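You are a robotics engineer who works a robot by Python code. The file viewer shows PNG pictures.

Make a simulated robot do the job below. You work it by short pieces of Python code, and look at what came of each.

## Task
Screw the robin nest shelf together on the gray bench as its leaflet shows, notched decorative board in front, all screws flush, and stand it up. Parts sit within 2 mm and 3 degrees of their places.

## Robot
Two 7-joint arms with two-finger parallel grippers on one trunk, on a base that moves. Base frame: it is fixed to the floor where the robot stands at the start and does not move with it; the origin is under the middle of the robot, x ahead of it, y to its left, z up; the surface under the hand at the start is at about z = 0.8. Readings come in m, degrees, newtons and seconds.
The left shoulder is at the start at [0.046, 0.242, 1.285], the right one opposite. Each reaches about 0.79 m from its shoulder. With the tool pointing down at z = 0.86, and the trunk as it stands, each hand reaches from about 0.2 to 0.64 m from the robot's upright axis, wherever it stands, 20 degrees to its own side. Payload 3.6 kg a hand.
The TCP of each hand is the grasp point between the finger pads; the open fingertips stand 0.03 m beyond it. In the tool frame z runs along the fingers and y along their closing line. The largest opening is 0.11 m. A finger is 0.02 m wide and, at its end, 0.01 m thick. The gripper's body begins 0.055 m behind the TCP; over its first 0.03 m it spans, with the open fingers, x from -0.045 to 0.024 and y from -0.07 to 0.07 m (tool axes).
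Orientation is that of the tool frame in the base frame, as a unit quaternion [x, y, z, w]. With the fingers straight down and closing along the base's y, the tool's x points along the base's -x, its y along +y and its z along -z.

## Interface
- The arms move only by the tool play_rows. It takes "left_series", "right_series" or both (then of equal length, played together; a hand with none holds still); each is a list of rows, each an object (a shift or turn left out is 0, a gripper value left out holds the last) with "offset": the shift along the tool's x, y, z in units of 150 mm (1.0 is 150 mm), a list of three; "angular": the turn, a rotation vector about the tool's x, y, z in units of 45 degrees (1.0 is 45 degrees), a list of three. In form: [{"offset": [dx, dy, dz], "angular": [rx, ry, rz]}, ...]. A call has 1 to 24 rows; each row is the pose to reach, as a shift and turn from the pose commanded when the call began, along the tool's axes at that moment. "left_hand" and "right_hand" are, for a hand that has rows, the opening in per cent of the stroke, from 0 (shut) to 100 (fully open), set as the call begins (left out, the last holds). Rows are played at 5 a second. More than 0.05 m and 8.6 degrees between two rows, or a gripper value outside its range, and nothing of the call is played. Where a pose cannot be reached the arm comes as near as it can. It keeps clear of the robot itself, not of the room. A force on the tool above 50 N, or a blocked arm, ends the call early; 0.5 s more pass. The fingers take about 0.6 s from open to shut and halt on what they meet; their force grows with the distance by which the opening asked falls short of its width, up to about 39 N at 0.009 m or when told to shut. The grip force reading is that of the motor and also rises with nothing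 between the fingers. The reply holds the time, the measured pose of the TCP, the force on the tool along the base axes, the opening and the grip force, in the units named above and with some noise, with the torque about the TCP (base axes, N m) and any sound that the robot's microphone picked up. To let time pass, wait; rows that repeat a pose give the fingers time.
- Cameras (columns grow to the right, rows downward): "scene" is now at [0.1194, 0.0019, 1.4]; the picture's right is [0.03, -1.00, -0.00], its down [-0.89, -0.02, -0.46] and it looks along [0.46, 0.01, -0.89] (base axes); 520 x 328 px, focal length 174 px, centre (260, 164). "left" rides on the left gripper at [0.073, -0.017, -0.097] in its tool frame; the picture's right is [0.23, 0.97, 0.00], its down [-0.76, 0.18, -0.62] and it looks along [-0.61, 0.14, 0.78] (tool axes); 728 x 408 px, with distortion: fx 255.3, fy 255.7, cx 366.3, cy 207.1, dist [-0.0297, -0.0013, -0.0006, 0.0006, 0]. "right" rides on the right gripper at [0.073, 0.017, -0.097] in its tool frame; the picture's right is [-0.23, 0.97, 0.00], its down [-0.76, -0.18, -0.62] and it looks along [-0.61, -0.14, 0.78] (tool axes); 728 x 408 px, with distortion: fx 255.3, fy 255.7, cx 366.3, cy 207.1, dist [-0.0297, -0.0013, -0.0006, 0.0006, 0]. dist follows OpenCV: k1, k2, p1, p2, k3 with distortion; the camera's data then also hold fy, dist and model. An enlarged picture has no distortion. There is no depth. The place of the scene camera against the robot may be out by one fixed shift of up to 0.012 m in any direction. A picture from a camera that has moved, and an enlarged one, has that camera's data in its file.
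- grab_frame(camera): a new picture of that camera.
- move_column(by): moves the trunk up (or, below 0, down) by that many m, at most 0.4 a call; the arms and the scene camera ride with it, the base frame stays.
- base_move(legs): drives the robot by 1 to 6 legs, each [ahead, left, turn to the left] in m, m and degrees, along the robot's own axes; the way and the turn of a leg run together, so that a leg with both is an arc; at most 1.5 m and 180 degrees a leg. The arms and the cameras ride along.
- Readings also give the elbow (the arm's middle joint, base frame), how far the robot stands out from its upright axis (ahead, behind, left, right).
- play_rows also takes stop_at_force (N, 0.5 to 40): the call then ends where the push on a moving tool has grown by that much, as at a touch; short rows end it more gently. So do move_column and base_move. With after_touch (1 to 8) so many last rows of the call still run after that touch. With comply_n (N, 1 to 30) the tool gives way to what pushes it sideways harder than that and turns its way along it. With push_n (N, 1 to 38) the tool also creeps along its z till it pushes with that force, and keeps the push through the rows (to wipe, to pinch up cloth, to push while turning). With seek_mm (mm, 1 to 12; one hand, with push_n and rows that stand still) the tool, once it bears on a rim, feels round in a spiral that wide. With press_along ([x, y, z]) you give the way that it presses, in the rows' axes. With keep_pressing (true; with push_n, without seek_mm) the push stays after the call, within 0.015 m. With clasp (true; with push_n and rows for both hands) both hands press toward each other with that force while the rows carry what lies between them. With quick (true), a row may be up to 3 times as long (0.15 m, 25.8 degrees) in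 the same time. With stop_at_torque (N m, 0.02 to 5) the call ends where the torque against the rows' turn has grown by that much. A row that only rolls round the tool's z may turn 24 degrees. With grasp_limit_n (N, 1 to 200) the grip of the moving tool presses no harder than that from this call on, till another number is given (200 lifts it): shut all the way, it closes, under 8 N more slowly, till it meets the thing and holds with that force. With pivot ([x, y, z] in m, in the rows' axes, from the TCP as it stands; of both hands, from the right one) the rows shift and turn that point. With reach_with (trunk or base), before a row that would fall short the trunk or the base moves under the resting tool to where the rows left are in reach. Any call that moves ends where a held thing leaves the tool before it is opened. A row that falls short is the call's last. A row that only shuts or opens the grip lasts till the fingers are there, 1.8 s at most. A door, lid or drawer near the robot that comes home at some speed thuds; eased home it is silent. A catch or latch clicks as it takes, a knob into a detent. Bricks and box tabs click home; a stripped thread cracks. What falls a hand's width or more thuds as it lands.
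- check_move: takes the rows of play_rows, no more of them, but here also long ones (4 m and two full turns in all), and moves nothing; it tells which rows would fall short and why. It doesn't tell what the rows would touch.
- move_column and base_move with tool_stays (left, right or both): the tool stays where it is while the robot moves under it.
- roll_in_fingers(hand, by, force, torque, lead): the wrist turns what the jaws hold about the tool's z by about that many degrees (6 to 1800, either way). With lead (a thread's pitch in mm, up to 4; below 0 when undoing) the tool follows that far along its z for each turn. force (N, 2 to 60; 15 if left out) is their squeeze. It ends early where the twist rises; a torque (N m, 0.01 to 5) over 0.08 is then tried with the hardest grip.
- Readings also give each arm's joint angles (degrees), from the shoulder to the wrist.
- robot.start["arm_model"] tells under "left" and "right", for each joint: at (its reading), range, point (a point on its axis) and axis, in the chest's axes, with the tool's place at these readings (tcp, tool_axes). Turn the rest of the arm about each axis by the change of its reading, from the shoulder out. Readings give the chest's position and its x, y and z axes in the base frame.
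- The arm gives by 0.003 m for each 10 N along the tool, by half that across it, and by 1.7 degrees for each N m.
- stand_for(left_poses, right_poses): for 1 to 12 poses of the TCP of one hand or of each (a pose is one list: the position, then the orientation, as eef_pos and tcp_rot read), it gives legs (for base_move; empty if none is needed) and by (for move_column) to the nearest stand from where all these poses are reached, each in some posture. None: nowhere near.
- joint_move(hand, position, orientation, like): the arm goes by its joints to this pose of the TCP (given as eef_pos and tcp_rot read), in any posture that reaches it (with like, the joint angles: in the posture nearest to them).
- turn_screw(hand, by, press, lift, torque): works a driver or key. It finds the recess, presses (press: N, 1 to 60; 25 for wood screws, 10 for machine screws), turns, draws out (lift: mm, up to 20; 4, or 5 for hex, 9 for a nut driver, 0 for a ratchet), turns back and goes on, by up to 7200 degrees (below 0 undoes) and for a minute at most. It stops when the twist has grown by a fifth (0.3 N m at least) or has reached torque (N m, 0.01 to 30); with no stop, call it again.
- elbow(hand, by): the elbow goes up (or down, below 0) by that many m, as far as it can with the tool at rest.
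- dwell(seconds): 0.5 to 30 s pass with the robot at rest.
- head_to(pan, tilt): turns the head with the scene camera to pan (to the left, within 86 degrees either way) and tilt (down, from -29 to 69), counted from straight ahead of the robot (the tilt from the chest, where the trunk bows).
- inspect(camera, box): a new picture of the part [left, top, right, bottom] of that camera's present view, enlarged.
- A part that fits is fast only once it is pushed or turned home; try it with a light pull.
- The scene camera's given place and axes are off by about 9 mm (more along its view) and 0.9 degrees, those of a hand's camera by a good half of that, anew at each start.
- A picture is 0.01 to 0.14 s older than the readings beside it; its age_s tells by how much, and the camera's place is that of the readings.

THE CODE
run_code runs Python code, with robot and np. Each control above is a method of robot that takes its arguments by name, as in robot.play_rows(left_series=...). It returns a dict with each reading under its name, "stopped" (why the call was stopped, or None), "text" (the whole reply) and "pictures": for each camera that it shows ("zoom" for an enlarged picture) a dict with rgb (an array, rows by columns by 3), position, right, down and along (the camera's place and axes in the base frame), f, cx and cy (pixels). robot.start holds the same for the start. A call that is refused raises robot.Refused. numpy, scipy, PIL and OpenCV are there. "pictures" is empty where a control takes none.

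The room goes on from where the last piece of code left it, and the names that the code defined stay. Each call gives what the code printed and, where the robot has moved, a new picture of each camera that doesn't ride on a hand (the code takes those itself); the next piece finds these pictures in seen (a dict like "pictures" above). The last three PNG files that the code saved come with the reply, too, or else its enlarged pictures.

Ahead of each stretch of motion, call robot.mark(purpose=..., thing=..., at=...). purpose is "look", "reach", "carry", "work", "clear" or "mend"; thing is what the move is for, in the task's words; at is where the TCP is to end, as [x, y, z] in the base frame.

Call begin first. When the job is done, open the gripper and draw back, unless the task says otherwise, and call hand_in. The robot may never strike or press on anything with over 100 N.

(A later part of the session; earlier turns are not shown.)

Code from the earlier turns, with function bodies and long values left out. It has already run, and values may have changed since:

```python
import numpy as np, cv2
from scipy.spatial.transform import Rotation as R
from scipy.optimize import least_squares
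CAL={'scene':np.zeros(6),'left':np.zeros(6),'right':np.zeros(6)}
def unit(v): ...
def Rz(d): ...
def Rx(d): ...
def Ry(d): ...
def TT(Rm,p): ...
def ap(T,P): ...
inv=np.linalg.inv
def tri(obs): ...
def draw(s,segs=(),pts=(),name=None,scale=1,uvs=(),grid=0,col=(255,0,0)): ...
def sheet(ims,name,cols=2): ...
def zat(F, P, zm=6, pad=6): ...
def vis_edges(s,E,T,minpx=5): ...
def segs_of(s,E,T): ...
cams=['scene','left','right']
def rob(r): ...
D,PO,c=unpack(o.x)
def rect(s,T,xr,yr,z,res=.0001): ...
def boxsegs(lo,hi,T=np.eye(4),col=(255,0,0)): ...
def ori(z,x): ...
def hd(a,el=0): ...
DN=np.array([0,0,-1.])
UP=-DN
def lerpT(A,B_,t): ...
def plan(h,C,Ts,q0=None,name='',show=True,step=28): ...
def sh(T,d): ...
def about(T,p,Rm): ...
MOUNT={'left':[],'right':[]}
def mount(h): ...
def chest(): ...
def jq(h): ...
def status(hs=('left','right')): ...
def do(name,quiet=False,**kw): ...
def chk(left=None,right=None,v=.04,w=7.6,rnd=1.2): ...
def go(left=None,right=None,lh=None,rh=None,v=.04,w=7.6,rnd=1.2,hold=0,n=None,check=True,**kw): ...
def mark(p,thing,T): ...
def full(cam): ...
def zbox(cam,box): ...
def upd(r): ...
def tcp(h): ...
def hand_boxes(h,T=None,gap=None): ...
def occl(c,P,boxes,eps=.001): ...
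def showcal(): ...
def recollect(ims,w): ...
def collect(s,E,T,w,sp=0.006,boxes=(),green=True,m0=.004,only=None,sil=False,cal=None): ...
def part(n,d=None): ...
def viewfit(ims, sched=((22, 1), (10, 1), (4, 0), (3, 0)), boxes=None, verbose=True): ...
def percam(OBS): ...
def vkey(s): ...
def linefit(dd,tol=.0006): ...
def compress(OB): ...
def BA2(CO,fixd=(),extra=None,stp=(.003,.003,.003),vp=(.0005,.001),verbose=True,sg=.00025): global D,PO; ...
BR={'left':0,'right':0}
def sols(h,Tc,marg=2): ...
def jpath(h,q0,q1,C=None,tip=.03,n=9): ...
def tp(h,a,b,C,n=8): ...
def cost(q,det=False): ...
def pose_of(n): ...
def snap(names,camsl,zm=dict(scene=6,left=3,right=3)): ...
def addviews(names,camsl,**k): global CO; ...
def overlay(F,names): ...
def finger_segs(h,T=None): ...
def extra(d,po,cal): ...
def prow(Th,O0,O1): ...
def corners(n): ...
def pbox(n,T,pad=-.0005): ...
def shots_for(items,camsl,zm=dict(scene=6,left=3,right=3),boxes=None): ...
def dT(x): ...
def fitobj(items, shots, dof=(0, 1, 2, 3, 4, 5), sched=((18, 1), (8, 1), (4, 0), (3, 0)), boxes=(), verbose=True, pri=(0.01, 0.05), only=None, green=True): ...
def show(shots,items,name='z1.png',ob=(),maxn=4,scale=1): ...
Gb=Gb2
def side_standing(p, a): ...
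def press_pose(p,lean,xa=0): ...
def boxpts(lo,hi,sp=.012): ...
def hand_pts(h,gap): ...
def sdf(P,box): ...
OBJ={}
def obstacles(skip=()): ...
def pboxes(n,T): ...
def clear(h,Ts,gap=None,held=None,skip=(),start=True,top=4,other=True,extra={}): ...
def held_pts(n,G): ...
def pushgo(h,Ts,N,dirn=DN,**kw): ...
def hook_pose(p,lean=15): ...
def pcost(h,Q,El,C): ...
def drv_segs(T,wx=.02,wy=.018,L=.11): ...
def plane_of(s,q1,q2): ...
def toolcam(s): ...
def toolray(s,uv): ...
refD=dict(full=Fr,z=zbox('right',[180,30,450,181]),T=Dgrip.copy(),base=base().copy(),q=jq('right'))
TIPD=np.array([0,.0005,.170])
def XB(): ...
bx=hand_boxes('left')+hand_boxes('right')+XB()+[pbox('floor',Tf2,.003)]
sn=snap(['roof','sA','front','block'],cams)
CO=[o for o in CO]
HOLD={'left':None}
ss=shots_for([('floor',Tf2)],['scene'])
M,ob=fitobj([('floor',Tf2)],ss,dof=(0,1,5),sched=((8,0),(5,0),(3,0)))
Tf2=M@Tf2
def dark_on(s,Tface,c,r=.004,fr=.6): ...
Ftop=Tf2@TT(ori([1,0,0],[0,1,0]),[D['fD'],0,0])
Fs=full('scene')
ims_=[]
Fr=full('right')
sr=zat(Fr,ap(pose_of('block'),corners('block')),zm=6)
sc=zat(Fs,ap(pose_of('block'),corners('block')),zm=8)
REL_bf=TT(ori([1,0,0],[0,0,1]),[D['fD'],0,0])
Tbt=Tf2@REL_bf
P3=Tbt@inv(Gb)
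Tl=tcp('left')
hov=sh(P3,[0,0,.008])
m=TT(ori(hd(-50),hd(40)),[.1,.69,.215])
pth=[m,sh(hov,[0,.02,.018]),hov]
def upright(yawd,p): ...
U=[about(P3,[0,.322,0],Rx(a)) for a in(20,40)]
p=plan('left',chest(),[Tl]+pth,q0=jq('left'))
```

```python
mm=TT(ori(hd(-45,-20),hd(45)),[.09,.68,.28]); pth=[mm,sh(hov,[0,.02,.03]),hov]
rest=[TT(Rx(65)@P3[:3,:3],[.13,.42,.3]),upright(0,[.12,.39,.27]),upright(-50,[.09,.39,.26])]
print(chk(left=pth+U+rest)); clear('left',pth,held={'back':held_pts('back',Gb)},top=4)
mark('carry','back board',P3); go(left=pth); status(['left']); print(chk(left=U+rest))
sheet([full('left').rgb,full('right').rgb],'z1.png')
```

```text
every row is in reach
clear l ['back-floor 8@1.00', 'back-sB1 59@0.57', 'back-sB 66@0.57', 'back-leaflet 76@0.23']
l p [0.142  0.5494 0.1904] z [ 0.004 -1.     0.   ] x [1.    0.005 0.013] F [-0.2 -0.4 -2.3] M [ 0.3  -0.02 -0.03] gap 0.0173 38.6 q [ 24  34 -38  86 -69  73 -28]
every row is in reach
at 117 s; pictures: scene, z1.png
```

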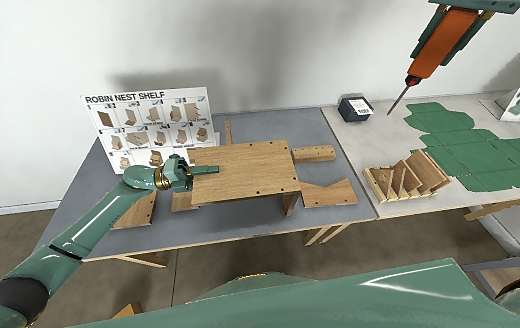

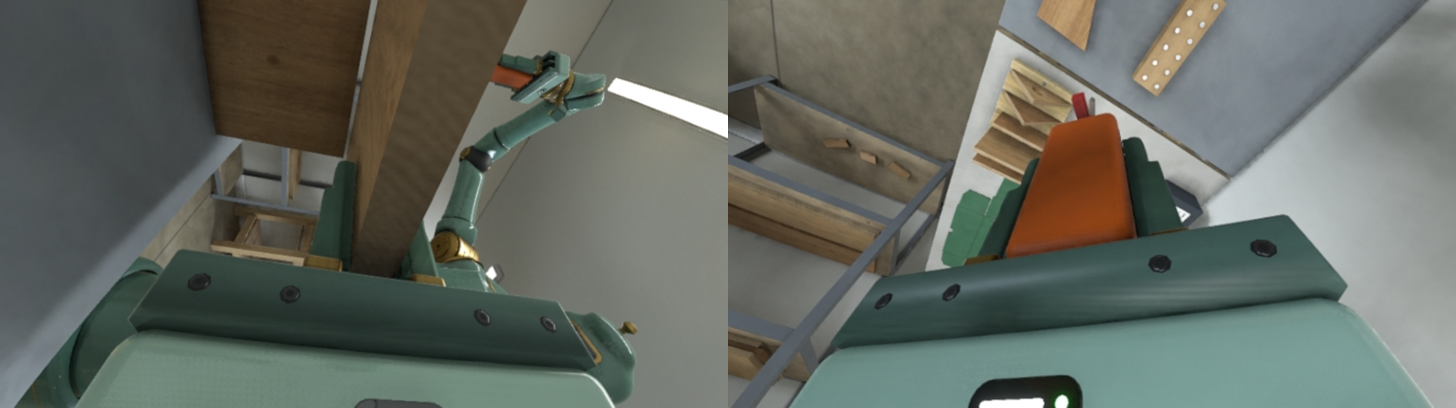

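```python
src16=r'''
def relfit(ref,mov,shots,dof=(0,1,2,3,4,5),sched=(8,4,3),pri=(.003,.02),vp=(.0008,.002),boxes=(),verbose=True,only=None,green=False,pts=()):
    # ref: fixed [(name,T)], mov: rigid group to find; every view may float a little
    c=np.mean([ap(T,corners(n)).mean(0) for n,T in mov],0); x=np.zeros(6); dof=list(dof); hb=hand_boxes('left')+hand_boxes('right')+list(XB())+list(boxes)
    vk=sorted({vkey(s) for s in shots}); V=np.zeros((len(vk),6)); items=[(n,T,0) for n,T in ref]+[(n,T,1) for n,T in mov]
    def mv(x): return TT(np.eye(3),c)@dT(x)@TT(np.eye(3),-c)
    def cal_of(s,V): cc=dict(CAL); cc[s.cam]=CAL[s.cam]+V[vk.index(vkey(s))]; return cc
    for w in sched:
        M=mv(x); ob=[]
        for i,(n,T,m) in enumerate(items):
            E=part(n); bx=hb+sum([[(b[0],np.array(b[1])+.0006,np.array(b[2])-.0006) for b in pboxes(n2,M@U if m2 else U)] for j,(n2,U,m2) in enumerate(items) if j!=i],[])
            for s in shots: ob+=[(s,n,k,d_,ap(T,np.array(E[k][:2])),uv,m) for k,d_,uv in collect(s,E,M@T if m else T,w,sp=.004,boxes=bx,green=green,cal=cal_of(s,V),only=None if only is None or n not in only else only[n])]
        def raw(y):
            z=x.copy(); z[dof]=y[:len(dof)]; M=mv(z); Vv=y[len(dof):].reshape(-1,6); ps={}; out=[]
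            for s,n,k,d_,AB,uv,m in ob:
                if id(s) not in ps: ps[id(s)]=s.pose(cal_of(s,Vv))
                t,Rm=ps[id(s)]; A,B_=ap(M,AB) if m else AB; nn=np.cross(A-t,B_-t); out.append((d_@Rm.T)@nn/np.linalg.norm(nn)*np.linalg.norm((A+B_)/2-t))
            for s,P,uv,m in pts:
                t,Rm=s.pose(cal_of(s,Vv)); Q=((ap(M,P) if m else P)-t)@Rm; out.append(np.tile(np.cross(Q,s.norm(uv)[0]),5))
            return np.concatenate(out)
        sg=max(.0002,w*.0001)
        o=least_squares(lambda y:np.r_[rob(raw(y)/sg)*.5,y[:len(dof)]/np.repeat(pri,3)[dof],y[len(dof):]/np.tile(np.repeat(vp,3),len(vk))],np.r_[x[dof],V.ravel()],x_scale=.001,max_nfev=30); x[dof]=o.x[:len(dof)]; V=o.x[len(dof):].reshape(-1,6)
    r=raw(o.x); sd=np.sqrt(np.diag(np.linalg.pinv(o.jac.T@o.jac)))[:len(dof)]*2
    if verbose: print('rel',len(r),'med mm %.2f'%(np.median(np.abs(r))*1e3),'inl %.2f'%np.mean(np.abs(r)<.0005),'sd',(sd*1e3).round(1),{k[0]:(v*1e3).round(1).tolist() for k,v in zip(vk,V)})
    return mv(x),ob,{k:v for k,v in zip(vk,V)}
def showrel(shots,items,V,ob=(),name='z1.png',scale=1,lines=True):
    ims=[]
    for s in shots:
        c0=CAL[s.cam].copy(); CAL[s.cam]=c0+V.get(vkey(s),0); ims.append(draw(s,sum([segs_of(s,part(n),T) for n,T in items],[]) if lines else [],uvs=[q for o in ob if o[0] is s for q in o[5]],scale=scale*(1.24 if s.cam=='scene' else 1))); CAL[s.cam]=c0
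    sheet(ims,name)
def err(Tact,Ttar,pts):
    d=Tact@inv(Ttar); print('off mm',[((ap(Tact,p)-ap(Ttar,p))*1e3).round(1).tolist() for p in pts],'rot deg',np.degrees(R.from_matrix(d[:3,:3]).as_rotvec()).round(2))
'''
open('vis.py','a').write(src16); exec(src16)
HB=[np.array([.0087,y,D['bt']]) for y in(.055,-.055)]
Tb=tcp('left')@Gb; its=[('floor',Tf2),('back',Tb)]
ss=shots_for(its,['scene','left'],zm=dict(scene=6,left=3))
M,ob,V=relfit([('floor',Tf2)],[('back',Tb)],ss); Tb=M@Tb; err(Tb,Tbt,HB+[[.28,0,0]])
print(len(ss)); showrel([s for s in ss if any(o[0] is s for o in ob)][-4:],[('floor',Tf2),('back',Tb)],V,ob)
# screw heads
Tk=pose_of('block'); Mk,obk,Vk=relfit([('block',Tk)],[('block',sh(Tk,[0,0,5]))],[sr,sc],verbose=True)
def withV(V):
    c=dict(CAL)
    for k,v in V.items(): c[k[0]]=CAL[k[0]]+v
    return c
def head_in(s,uv,r=14):
    u,v=int(uv[0]),int(uv[1]); im=s.rgb[v-r:v+r+1,u-r:u+r+1].astype(float); m=((im[...,2]>im[...,0]*.9)&(im.mean(2)>np.percentile(im[...,2],60)*.9+10)).astype(np.uint8)
    n,lab,st,ce=cv2.connectedComponentsWithStats(cv2.morphologyEx(m,cv2.MORPH_CLOSE,np.ones((3,3)))); i=1+st[1:,4].argmax(); h=cv2.convexHull(np.argwhere(lab==i)[:,::-1].astype(np.int32)); Mo=cv2.moments(h)
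    return np.array([Mo['m10'],Mo['m01']])/Mo['m00']+[u-r+.5,v-r+.5]
pr=[(254,252),(285,207),(318,159),(353,107),(391,52),(290,279),(321,236),(355,189),(391,140),(430,88),(471,30)]
psn=[(1238,175),(1170,181),(1103,188),(1034,194),(966,201),(1213,122),(1147,129),(1080,134),(1013,140),(946,147),(879,153)]
c0=dict(CAL); CAL.update(withV(Vk))
for a,b in zip(pr,psn):
    P,e=tri([(sr,head_in(sr,a)),(sc,(np.array(b)-[728,0])/1.24)]); print((ap(inv(Tk),P)*1e3).round(1),e)
CAL.update(c0)
```

```text
rel 796 med mm 0.03 inl 0.97 sd [0.7 0.6 0.7 4.1 2.8 3.9] {'left': [-0.8, -0.7, -0.1, 1.6, -1.3, -1.1], 'scene': [-0.0, 0.4, 0.6, 0.3, 0.2, 1.2]}
off mm [[1.1, -0.5, 4.9], [1.1, -0.5, 6.3], [1.2, -0.4, 6.6]] rot deg [ 0.22 -0.69  0.03]
8
rel 267 med mm 0.04 inl 1.00 sd [ 6.  6.  6. 40. 40. 40.] {'right': [-0.3, -0.2, 0.2, 0.1, -1.0, -1.0], 'scene': [-0.2, 0.4, -0.8, -0.8, 0.9, 0.4]}
[14.  15.3 42.6] [0.06, 0.06]
[14.1 45.4 42.7] [0.04, 0.04]
[14.1 75.1 42.4] [0.17, 0.17]
[ 14.1 105.3  42.6] [0.02, 0.02]
[ 13.9 135.2  42.7] [0.19, 0.19]
[44.  15.4 42.8] [0.09, 0.09]
[44.  45.3 42.3] [0.07, 0.07]
[44.2 75.3 42.6] [0.24, 0.24]
[ 44.1 105.5  42.8] [0.17, 0.17]
[ 44.2 135.3  42.2] [0.08, 0.08]
[ 43.9 165.3  42.8] [0.01, 0.01]
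at 117 s; pictures: z1.png
```

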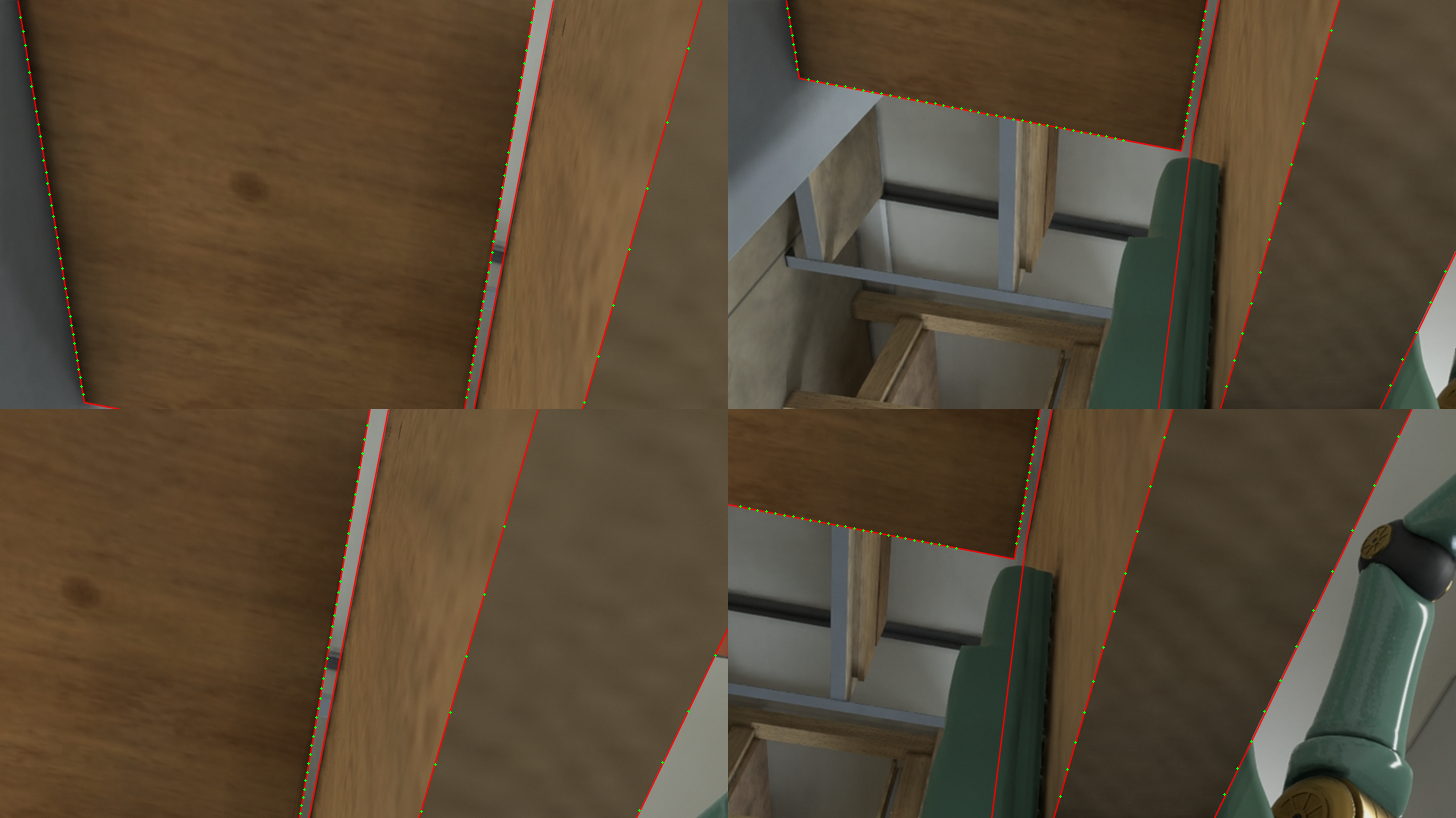

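```python
def head_pos(i,j): return ap(pose_of('block'),[.0145+.03*i,.0152+.03*j,.043])
def drv_at(tip,z,x): Rm=ori(z,x); return TT(Rm,np.array(tip)-Rm@TIPD)
Hd=head_pos(0,0); Pk=drv_at(Hd+[0,0,.012],DN,hd(205)); print(Hd)
Tl=tcp('left'); Ln=sh(Tbt,[0,0,.0015])@inv(Tb)@Tl
Rpath=[sh(Pk,[-.02,0,.08]),Pk]; print(chk(right=Rpath+[sh(Pk,[0,0,.2]),drv_at([.195,.314,.25],DN,hd(270)),drv_at([.085,.314,.25],DN,hd(270))]))
mark('reach','screw',Pk)
go(left=[Ln],right=Rpath); status()
Tb=Ln@inv(Tl)@Tb; its=[('floor',Tf2),('back',Tb)]
ss=shots_for(its,['scene','left'],zm=dict(scene=6,left=3))
M,ob,V=relfit([('floor',Tf2)],[('back',Tb)],ss,sched=(5,3)); Tb=M@Tb; err(Tb,Tbt,HB+[[.28,0,0]])
Fr=full('right'); s=zat(Fr,[ap(tcp('right'),TIPD),Hd],zm=12); Fs=full('scene'); s2=zat(Fs,[Hd],zm=12)
sheet([draw(s,pts=[ap(tcp('right'),TIPD),Hd]),draw(s2,pts=[ap(tcp('right'),TIPD),Hd],scale=1.24)],'z1.png')
```

```text
[0.2817 0.0716 0.0433]
every row is in reach
l p [0.1413 0.5485 0.1872] z [ 0.006 -1.     0.01 ] x [ 1.     0.006 -0.009] F [-0.1  0.5 -3.4] M [ 0.39  0.   -0.01] gap 0.0173 39.2 q [ 23  33 -38  85 -68  74 -29]
r p [0.2797 0.0717 0.2271] z [ 0.002 -0.    -1.   ] x [-0.904 -0.427 -0.002] F [ 0.2 -0.8 -3.4] M [-0.02  0.01  0.  ] gap 0.0421 39.4 q [  76   48  -72   69  112 -108   29]
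rel 621 med mm 0.04 inl 0.95 sd [0.9 0.7 1.1 4.2 3.  4.2] {'left': [0.0, -0.4, -0.1, 0.9, -0.0, 1.1], 'scene': [-0.1, 0.3, -0.2, -0.3, -0.1, 0.8]}
off mm [[1.0, 0.6, 5.0], [1.0, 0.7, 3.9], [0.3, 0.5, 1.6]] rot deg [-0.6   0.52  0.09]
at 120 s; pictures: scene, z1.png
```

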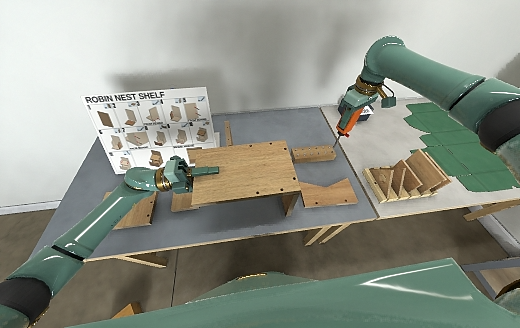

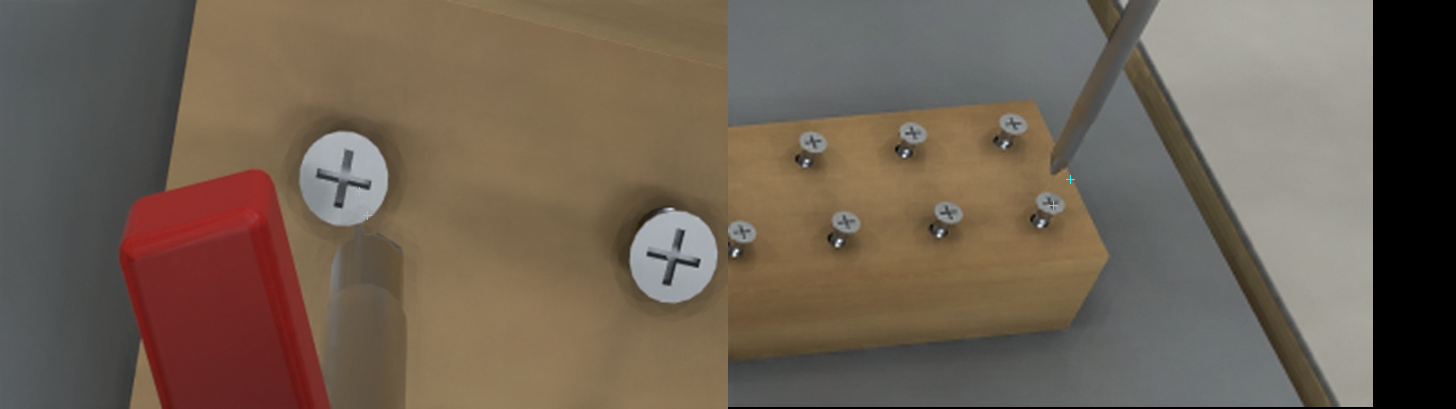

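```python
Tk=pose_of('block'); sr=zat(Fr,ap(Tk,corners('block')),zm=4); sc=zat(Fs,ap(Tk,corners('block')),zm=8)
Mk,obk,Vk=relfit([('block',Tk)],[('block',sh(Tk,[0,0,5]))],[sr,sc])
c0=dict(CAL); CAL.update(withV(Vk))
Pt,e=tri([(s,(362,228)),(s2,(np.array((1055,173))-[728,0])/1.24)]); Ph,e2=tri([(s,(343,178)),(s2,(np.array((1049,203))-[728,0])/1.24)]); print(Pt,e,Ph,e2,Pt-Ph)
t,Rm=s.pose(); Ttool=TT(Rm,t)@inv(toolcam(s)); print('tip in tool',ap(inv(Ttool),Pt),'tool',Ttool[:3,3],Ttool[:3,2])
s4=zat(Fs,[ap(Ttool,[0,0,-.06]),ap(Ttool,[0,0,.18])])
im=draw(s4,boxsegs([-.021,-.021,-.048],[.021,.021,.065],Ttool,(0,255,255))+[(ap(Ttool,[0,0,.065]),ap(Ttool,[0,0,.17]),(255,0,0))]+finger_segs('right',Ttool),scale=2.4,name='z1.png')
CAL.update(c0)
s5=zbox('right',[230,30,450,153]); sheet([s5.rgb,refD['up'].rgb],'z2.png')
```

```text
rel 267 med mm 0.05 inl 0.99 sd [ 6.  6.  6. 40. 40. 40.] {'right': [0.6, 0.2, 0.4, -0.6, 0.8, 0.6], 'scene': [-0.3, 0.3, -0.8, -1.0, 0.7, 0.2]}
[0.2827 0.0734 0.0543] [0.76, 0.76] [0.282  0.0712 0.042 ] [0.48, 0.48] [0.0007 0.0022 0.0123]
tip in tool [-0.0031  0.0004  0.1727] tool [0.2797 0.0717 0.2271] [ 0.0024 -0.0003 -1.    ]
at 120 s; pictures: z1.png, z2.png
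```

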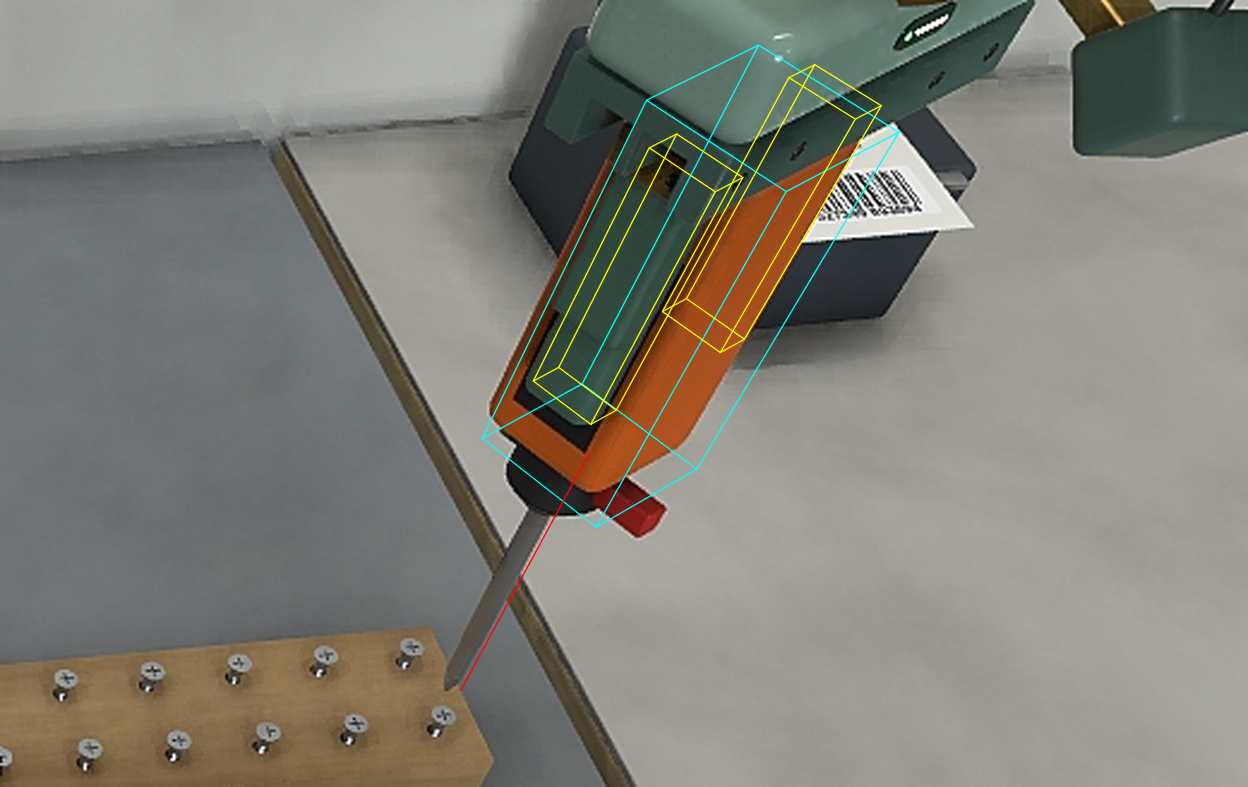

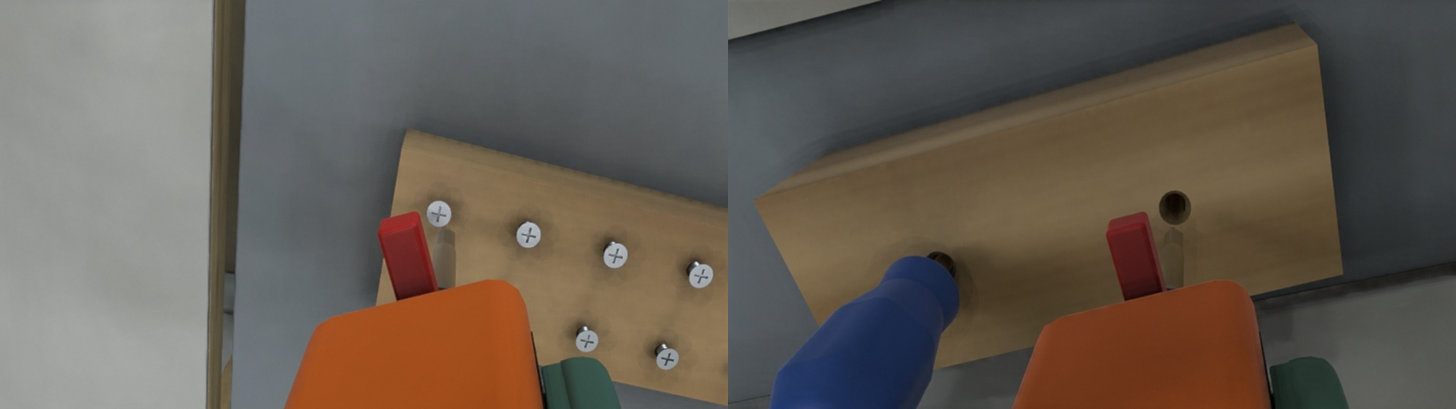

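```python
o,d=toolray(s,(362,228)); TIPD=o+d*(.172-o[2])/d[2]; print(TIPD)
def tool_of(s,V=None):
    t,Rm=s.pose(withV(V) if V else None); return TT(Rm,t)@inv(toolcam(s))
def hitV(s,uv,p0,n,V=None):
    o,d=s.ray(uv,withV(V) if V else None); return o+d*((np.array(p0)-o)@n)/(d@n)
Ph1=hitV(s,(343,178),[0,0,.0426],UP,Vk); Pt1=ap(tool_of(s,Vk),TIPD); print(Pt1-Ph1)
dd=(Pt1-Ph1+Pt-Ph)/2
go(right=[sh(tcp('right'),[-dd[0],-dd[1],.006-dd[2]])],v=.01,n=3,check=False); status(['right'])
def look_head(Hd,name='z1.png'):
    Fr=full('right'); Fs=full('scene'); Tk=pose_of('block'); sr=zat(Fr,ap(Tk,corners('block')),zm=4); sc=zat(Fs,ap(Tk,corners('block')),zm=8)
    Mk,obk,Vk=relfit([('block',Tk)],[('block',sh(Tk,[0,0,5]))],[sr],verbose=False,sched=(6,3))
    s=zat(Fr,[Hd],zm=12); s2=zat(Fs,[Hd],zm=12); q=s.proj(Hd,withV(Vk))
    im=s.rgb.astype(float); m=((im[...,2]>im[...,0]*.97)&(im.mean(2)>120)).astype(np.uint8); m=cv2.morphologyEx(m,cv2.MORPH_CLOSE,np.ones((9,9)))
    n,lab,st,ce=cv2.connectedComponentsWithStats(m); i=1+np.argmin(np.linalg.norm(ce[1:]-q,axis=1)+1e3*(st[1:,4]<800))
    cs=max(cv2.findContours((lab==i).astype(np.uint8),cv2.RETR_EXTERNAL,cv2.CHAIN_APPROX_NONE)[0],key=len)[:,0].astype(float)+.5
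    up_=cs[cs[:,1]<cs[:,1].min()+.72*(cs[:,0].max()-cs[:,0].min())]; P=np.array([hitV(s,u,[0,0,.0426],UP,Vk) for u in up_[::3]])[:,:2]
    o=least_squares(lambda x:np.linalg.norm(P-x[:2],axis=1)-x[2],np.r_[P.mean(0),.004],loss='soft_l1',f_scale=.0001); Ph=np.r_[o.x[:2],.0426]; Pt=ap(tool_of(s,Vk),TIPD)
    print('head',Ph,'dia %.1f'%(o.x[2]*2e3),'tip-head mm',((Pt-Ph)*1e3).round(1))
    sheet([draw(s,uvs=[s.proj(Ph,withV(Vk)),s.proj(Pt,withV(Vk))]),draw(s2,scale=1.24)],name); return Pt-Ph
dd=look_head(Hd)
```

```text
[-0.0014 -0.0004  0.172 ]
[0.0004 0.002  0.0123]
r p [0.2781 0.0702 0.2189] z [ 0.001  0.    -1.   ] x [-0.905 -0.426 -0.001] F [ 0.2 -1.2 -4.1] M [-0.01 -0.01 -0.01] gap 0.0421 39.5 q [  75   48  -72   68  111 -107   28]
head [0.2807 0.0719 0.0426] dia 6.5 tip-head mm [-0.1 -1.1  4.7]
at 121 s; pictures: scene, z1.png
```

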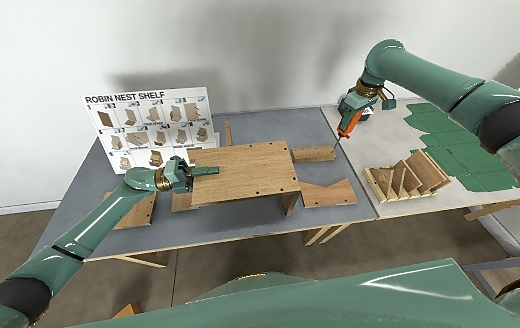

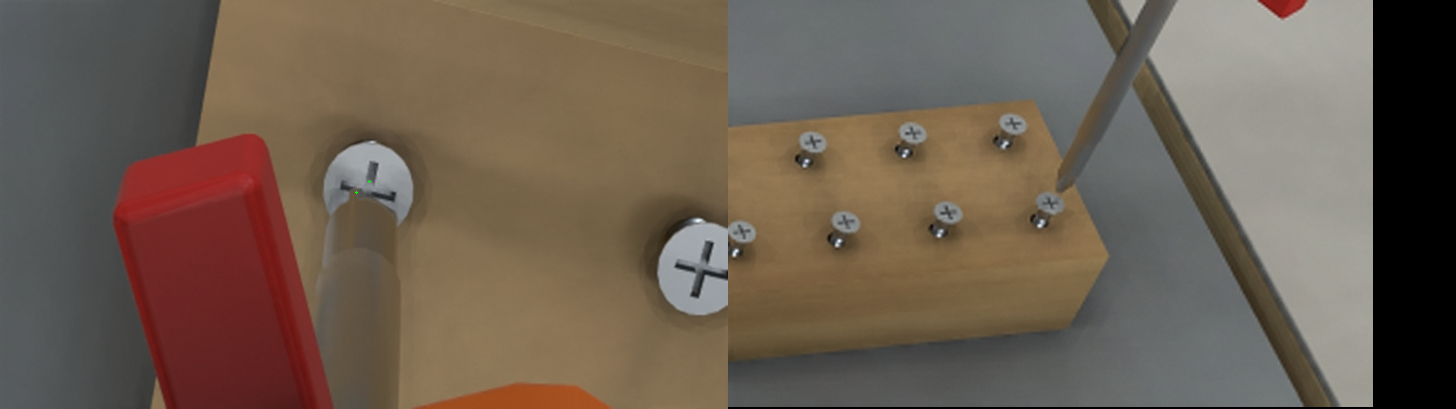

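```python
mark('work','screw',tcp('right')); Tpre=tcp('right')
r=do('turn_screw',hand='right',by=360,press=6,lift=20); status(['right'])
Fr=full('right'); Fs=full('scene'); s=zat(Fr,[Hd],zm=8); s2=zat(Fs,[Hd+[0,0,.01]],zm=12); sheet([s.rgb,draw(s2,scale=1.24)],'z1.png')
```

```text
[turn_screw] t=158.0   turned: 0.0
r p [0.2816 0.0715 0.2302] z [-0.012  0.01  -1.   ] x [-0.755  0.655  0.016] F [-0.1  0.4 -3.6] M [0.   0.   0.02] gap 0.0421 39.2 q [  79   48  -78   67  115 -107   94]
at 158 s; pictures: scene, z1.png
```

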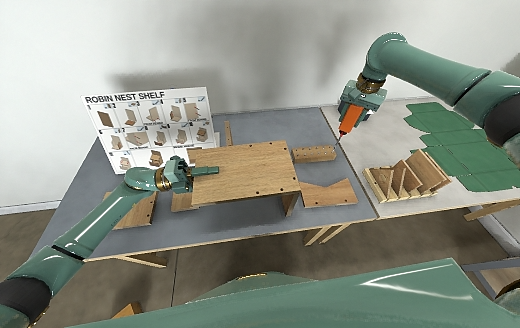

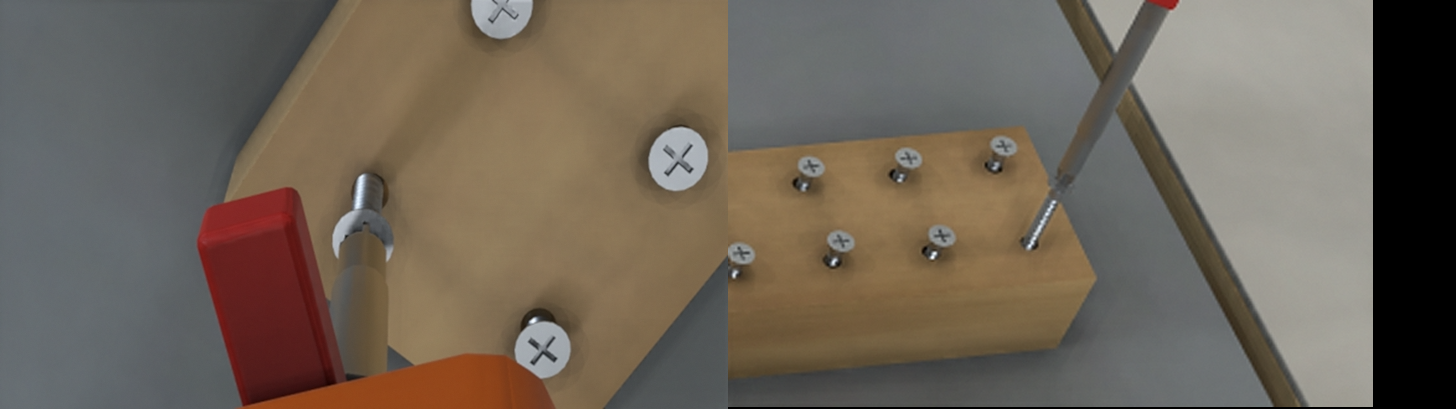

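```python
SL=.038
def scr_at(tip,z,x): Rm=ori(z,x); return TT(Rm,np.array(tip)-Rm@(TIPD+[0,0,SL]))
h1=ap(Tbt,HB[1]); print(h1)
Tr=tcp('right'); Ho=scr_at(h1+[0,0,.018],DN,hd(270))
pth=[sh(Tr,[0,0,.035]),sh(lerpT(Tr,Ho,.15),[0,0,.1]),sh(lerpT(Tr,Ho,.6),[0,0,.1]),sh(Ho,[0,0,.012]),Ho]
DRV={'bit':np.c_[np.zeros((12,2)),np.linspace(.09,.21,12)],'drv':boxpts([-.021,-.021,-.05],[.021,.021,.065]),'bar':boxpts([0,-.004,.068],[.036,.004,.078])}
OBJ['floor']=Tf2; OBJ['back']=Tb; clear('right',pth,held=DRV,skip=('block',))
mark('carry','screw',Ho); go(right=pth,rnd=.8); status()
Fr=full('right'); Fs=full('scene'); Tr=tcp('right'); s=zat(Fr,[ap(Tr,[0,0,.205])],zm=10); s2=zat(Fs,[ap(Tr,[0,0,.2])],zm=10); Fl=full('left'); s3=zat(Fl,[ap(Tr,[0,0,.2])],zm=6)
sheet([s.rgb,draw(s2,scale=1.24),s3.rgb,Fr.rgb],'z1.png')
```

```text
[0.1973 0.3138 0.1909]
clear r ['bit-back 14@0.98', 'bit-bench 20@0.00', 'bit-apron 20@0.00', 'bit-floor 35@0.98']
l p [0.1417 0.549  0.1869] z [ 0.006 -1.     0.01 ] x [ 1.     0.006 -0.009] F [ 0.3 -0.7 -2.4] M [ 0.38 -0.    0.01] gap 0.0173 39.4 q [ 23  33 -38  85 -68  74 -29]
r p [0.1956 0.3122 0.4217] z [-0.001 -0.002 -1.   ] x [-0.002 -1.     0.002] F [-0.2  0.2 -3.6] M [ 0.   -0.02  0.04] gap 0.0421 38.6 q [  98   31  -74   95  148 -138   28]
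at 163 s; pictures: scene, z1.png
```

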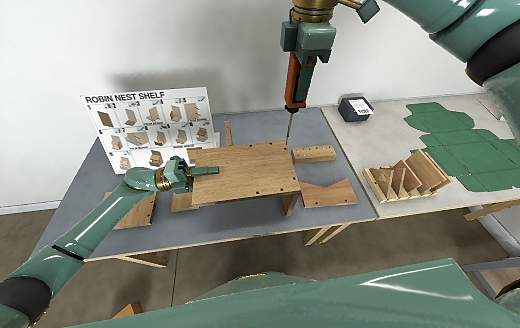

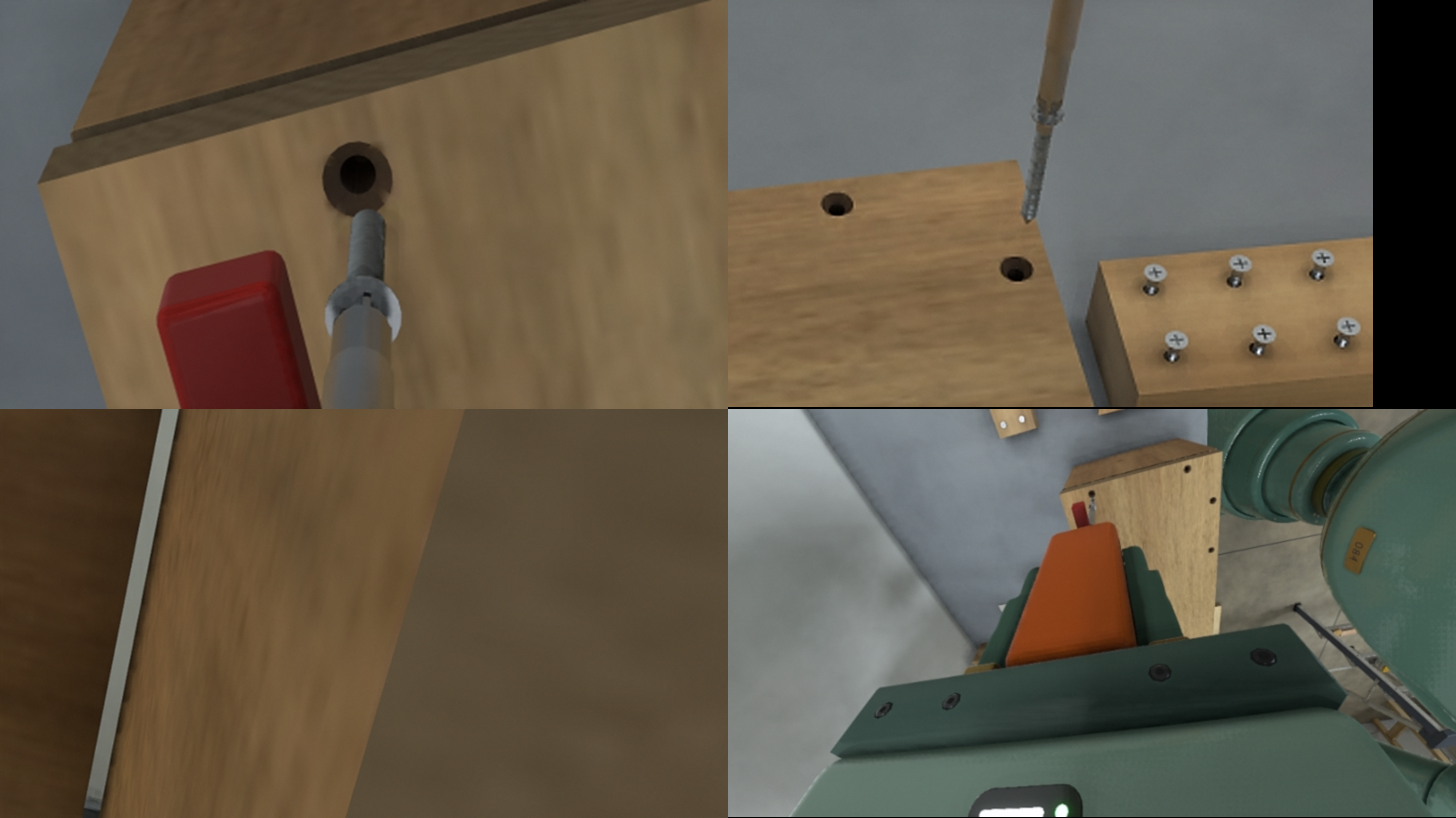

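```python
def XB(): return [(tcp('right'),[-.026,-.025,-.05],[.04,.025,.1]),(tcp('right'),[-.008,-.007,.1],[.006,.007,.215])]
def meas3(Tb,cs=('scene','left','right'),sched=(5,3),disp=True):
    its=[('floor',Tf2),('back',Tb)]; ss=shots_for(its,list(cs),zm=dict(scene=6,left=3,right=5))
    M,ob,V=relfit([('floor',Tf2)],[('back',Tb)],ss,sched=sched); Tb=M@Tb; err(Tb,Tbt,HB+[[.28,0,0]])
    if disp:
        F=full('right'); a=[zat(F,[ap(Tbt,[0,y,0])],zm=10) for y in(-.085,.085)]; F=full('scene'); a.append(zat(F,[ap(Tbt,[0.01,.0925,0])],zm=12)); F=full('left'); a.append(zat(F,[ap(Tbt,[0.017,.07,0])],zm=6))
        showrel(a,[('floor',Tf2),('back',Tb)],V,lines=disp==1)
    return Tb,V,ss,ob
Tb,V,ss,ob=meas3(Tb)
```

```text
rel 912 med mm 0.04 inl 0.93 sd [0.5 0.3 0.7 2.9 2.7 3.1] {'left': [0.8, 0.2, -1.5, 1.1, 0.5, 1.7], 'right': [0.1, 0.2, 0.1, -1.5, -0.1, 1.0], 'scene': [0.3, 0.0, -0.4, 0.5, -0.1, 1.2]}
off mm [[1.8, 0.3, 5.1], [1.8, 0.6, 4.2], [1.0, 0.3, 2.3]] rot deg [-0.52  0.47  0.13]
at 163 s; pictures: z1.png
```

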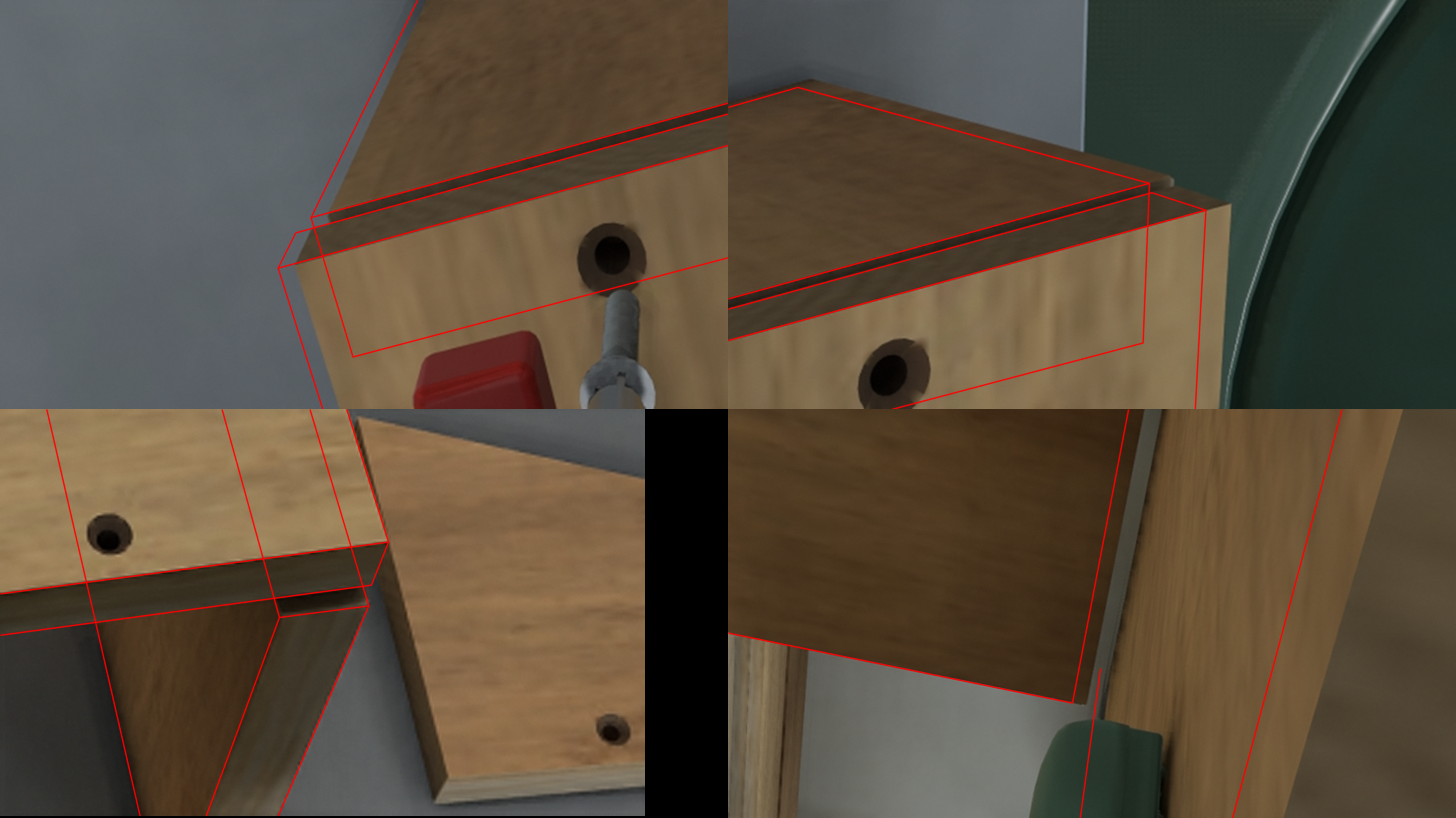

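```python
def meas3(Tb,cs=('scene','left','right'),sched=(16,9,5,3),disp=True):
    its=[('floor',Tf2),('back',Tb)]; ss=shots_for(its,list(cs),zm=dict(scene=6,left=3,right=4))
    M,ob,V=relfit([('floor',Tf2)],[('back',Tb)],ss,sched=sched,vp=(.0015,.003)); Tb=M@Tb; err(Tb,Tbt,HB+[[.28,0,0]])
    if disp:
        F=full('right'); a=[zat(F,[ap(Tbt,[0,y,0])],zm=10) for y in(-.085,.085)]; F=full('scene'); a.append(zat(F,[ap(Tbt,[0.01,.0925,0])],zm=12)); F=full('left'); a.append(zat(F,[ap(Tbt,[0.017,.07,0])],zm=6))
        showrel(a,[('floor',Tf2),('back',Tb)],V,lines=disp==1)
    return Tb,V,ss,ob
Tb,V,ss,ob=meas3(Tb)
```

```text
rel 900 med mm 0.03 inl 0.97 sd [0.6 0.4 0.7 4.1 3.9 3.1] {'left': [-1.3, -0.9, -0.8, 0.6, -2.8, 0.5], 'right': [-0.9, 1.0, -0.2, -1.1, -1.5, -0.7], 'scene': [-4.0, 2.5, 0.9, -3.8, -2.1, 3.6]}
off mm [[-0.8, 6.2, 1.5], [-0.8, 6.2, 0.2], [-1.2, 6.1, -1.0]] rot deg [-0.4   0.69  0.04]
at 163 s; pictures: z1.png
```

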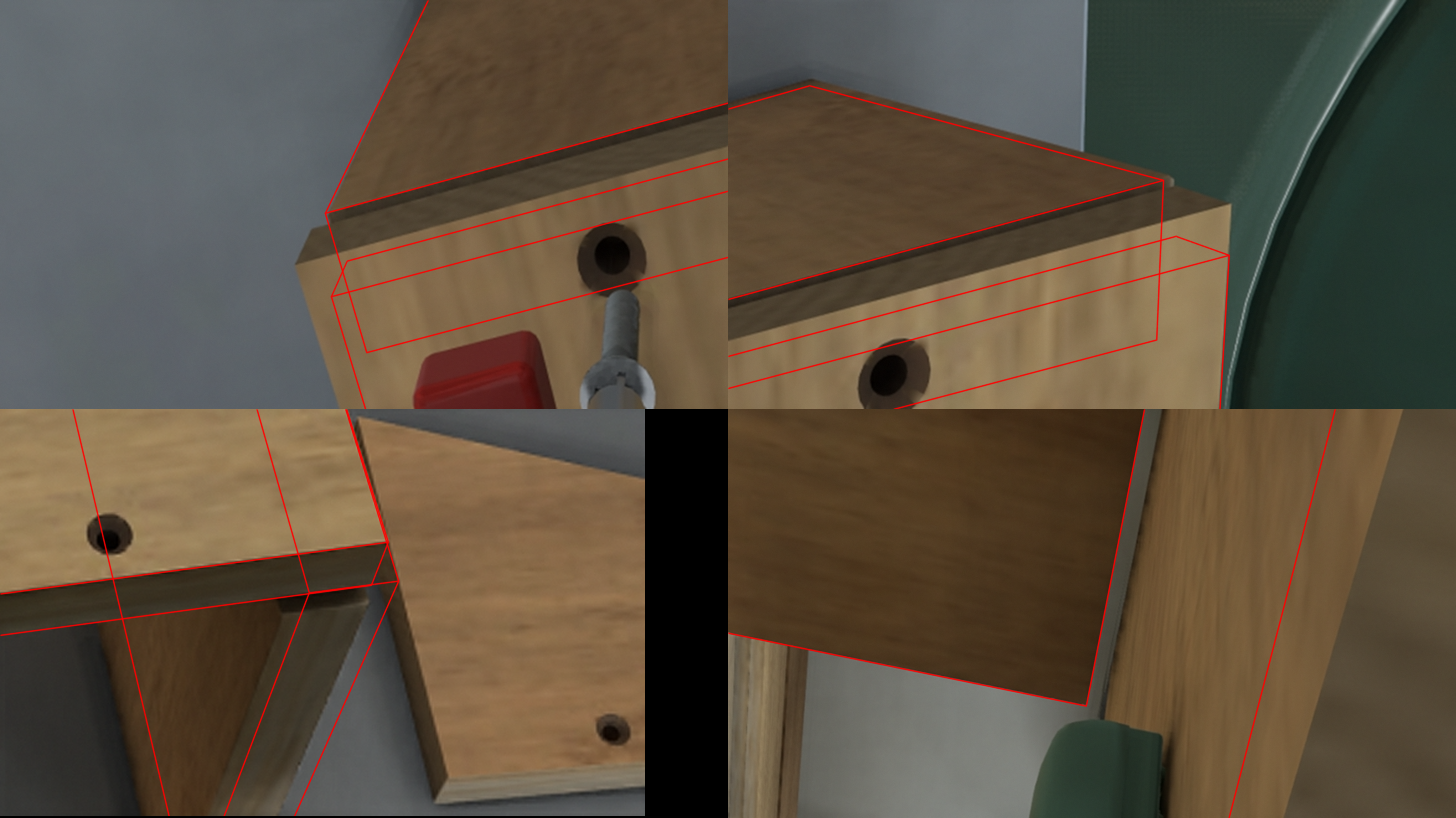

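```python
src17=r'''
def model_samples(s,items,hb,cal=None,sp=.004):
    c,Rm=s.pose(cal); out=[]
    for i,(n,T) in enumerate(items):
        E=part(n); bx=hb+sum([[(b[0],np.array(b[1])+.0006,np.array(b[2])-.0006) for b in pboxes(n2,U)] for j,(n2,U) in enumerate(items) if j!=i],[])
        for ie,(k,a,b) in enumerate(vis_edges(s,E,T)):
            A,B_=ap(T,E[k][0]),ap(T,E[k][1]); P=np.linspace(A,B_,max(4,int(np.linalg.norm(A-B_)/sp)))[1:-1]; P=P[((P-c)@Rm[:,2])>.03]
            if len(P): P=P[~occl(c,P,bx)]
            if not len(P): continue
            uv=s.proj(P,cal); t=s.proj(P+1e-4*unit(B_-A),cal)-uv; t/=np.linalg.norm(t,axis=1)[:,None]; m=(uv>6).all(1)&(uv<np.array(s.rgb.shape[1::-1])-6).all(1)
            if m.any(): out.append((uv[m],np.c_[-t[m,1],t[m,0]],(i,k),((P[m]-c)@Rm[:,2])))
    return out
def coarse(items,shots,hb,rng=.005,step=.00025):
    # per view: the sideways shift of the camera (m) that lays the model's edges on the picture's
    V={}
    for vk in sorted({vkey(s) for s in shots}):
        g=np.arange(-rng,rng+1e-9,step); DX,DY=np.meshgrid(g,g); tot={}
        for s in [s for s in shots if vkey(s)==vk]:
            im=np.log(s.rgb.astype(np.float32)+15); im=cv2.GaussianBlur(im,(0,0),1.2); gx=cv2.Sobel(im,cv2.CV_32F,1,0)/8; gy=cv2.Sobel(im,cv2.CV_32F,0,1)/8; H,W=im.shape[:2]
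            for uv,nn,key,z in model_samples(s,items,hb):
                X=np.clip(uv[:,0,None,None]-DX*s.f/z[:,None,None],0,W-1).astype(int); Y=np.clip(uv[:,1,None,None]-DY*s.f/z[:,None,None],0,H-1).astype(int)
                G=(gx[Y,X]*nn[:,0,None,None,None]+gy[Y,X]*nn[:,1,None,None,None]); e=tot.setdefault(key,[0,0]); e[0]=e[0]+np.minimum(np.linalg.norm(G,axis=-1),.04).sum(0); e[1]+=len(uv)
        if not tot: V[vk]=np.zeros(6); continue
        S_=sum(e[0]/e[1]*min(1,np.sqrt(e[1]/15)) for e in tot.values()); S_=cv2.GaussianBlur(S_.astype(np.float32),(0,0),1)*(1-.1*(DX**2+DY**2)/rng**2); i,j=np.unravel_index(S_.argmax(),S_.shape); V[vk]=np.array([DX[i,j],DY[i,j],0,0,0,0])
    return V
'''
open('vis.py','a').write(src17); exec(src17)
t=open('vis.py').read(); i=t.index('def relfit'); j=t.index('def showrel'); f=t[i:j]
f=f.replace("green=False,pts=()):","green=False,pts=(),crs=.005):").replace("    def mv(x): return TT(np.eye(3),c)@dT(x)@TT(np.eye(3),-c)\n","    def mv(x): return TT(np.eye(3),c)@dT(x)@TT(np.eye(3),-c)\n    if crs: V0=coarse(list(ref)+list(mov),shots,hb,crs); V=np.array([V0[k] for k in vk])\n").replace("vp=(.0008,.002)","vp=(.0015,.002)")
open('vis.py','a').write(f); exec(f)
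def meas3(Tb,cs=('scene','left','right'),sched=(6,4,3),disp=True):
    its=[('floor',Tf2),('back',Tb)]; ss=shots_for(its,list(cs),zm=dict(scene=6,left=3,right=4))
    M,ob,V=relfit([('floor',Tf2)],[('back',Tb)],ss,sched=sched); Tb=M@Tb; err(Tb,Tbt,HB+[[.28,0,0]])
    if disp:
        F=full('right'); a=[zat(F,[ap(Tbt,[0,y,0])],zm=10) for y in(-.085,.085)]; F=full('scene'); a.append(zat(F,[ap(Tbt,[0.01,.0925,0])],zm=12)); F=full('left'); a.append(zat(F,[ap(Tbt,[0.017,.07,0])],zm=6))
        showrel(a,[('floor',Tf2),('back',Tb)],V,lines=disp==1)
    return Tb,V,ss,ob
Tb=about(sh(Tbt,[.001,.0004,.0045]),ap(Tbt,[.009,0,0]),Rx(-.55)@Ry(.5))
Tb,V,ss,ob=meas3(Tb)
```

```text
rel 975 med mm 0.03 inl 0.97 sd [0.5 0.3 0.7 2.9 3.  2.9] {'left': [-2.0, -0.6, -1.4, 0.9, -0.7, 1.6], 'right': [-1.7, 0.1, 1.6, -0.9, -1.1, 0.5], 'scene': [0.2, 0.7, 0.1, 1.1, 0.1, 1.5]}
off mm [[1.6, 0.4, 4.7], [1.6, 0.5, 3.9], [1.1, 0.3, 1.5]] rot deg [-0.6   0.44  0.06]
at 163 s; pictures: z1.png
```

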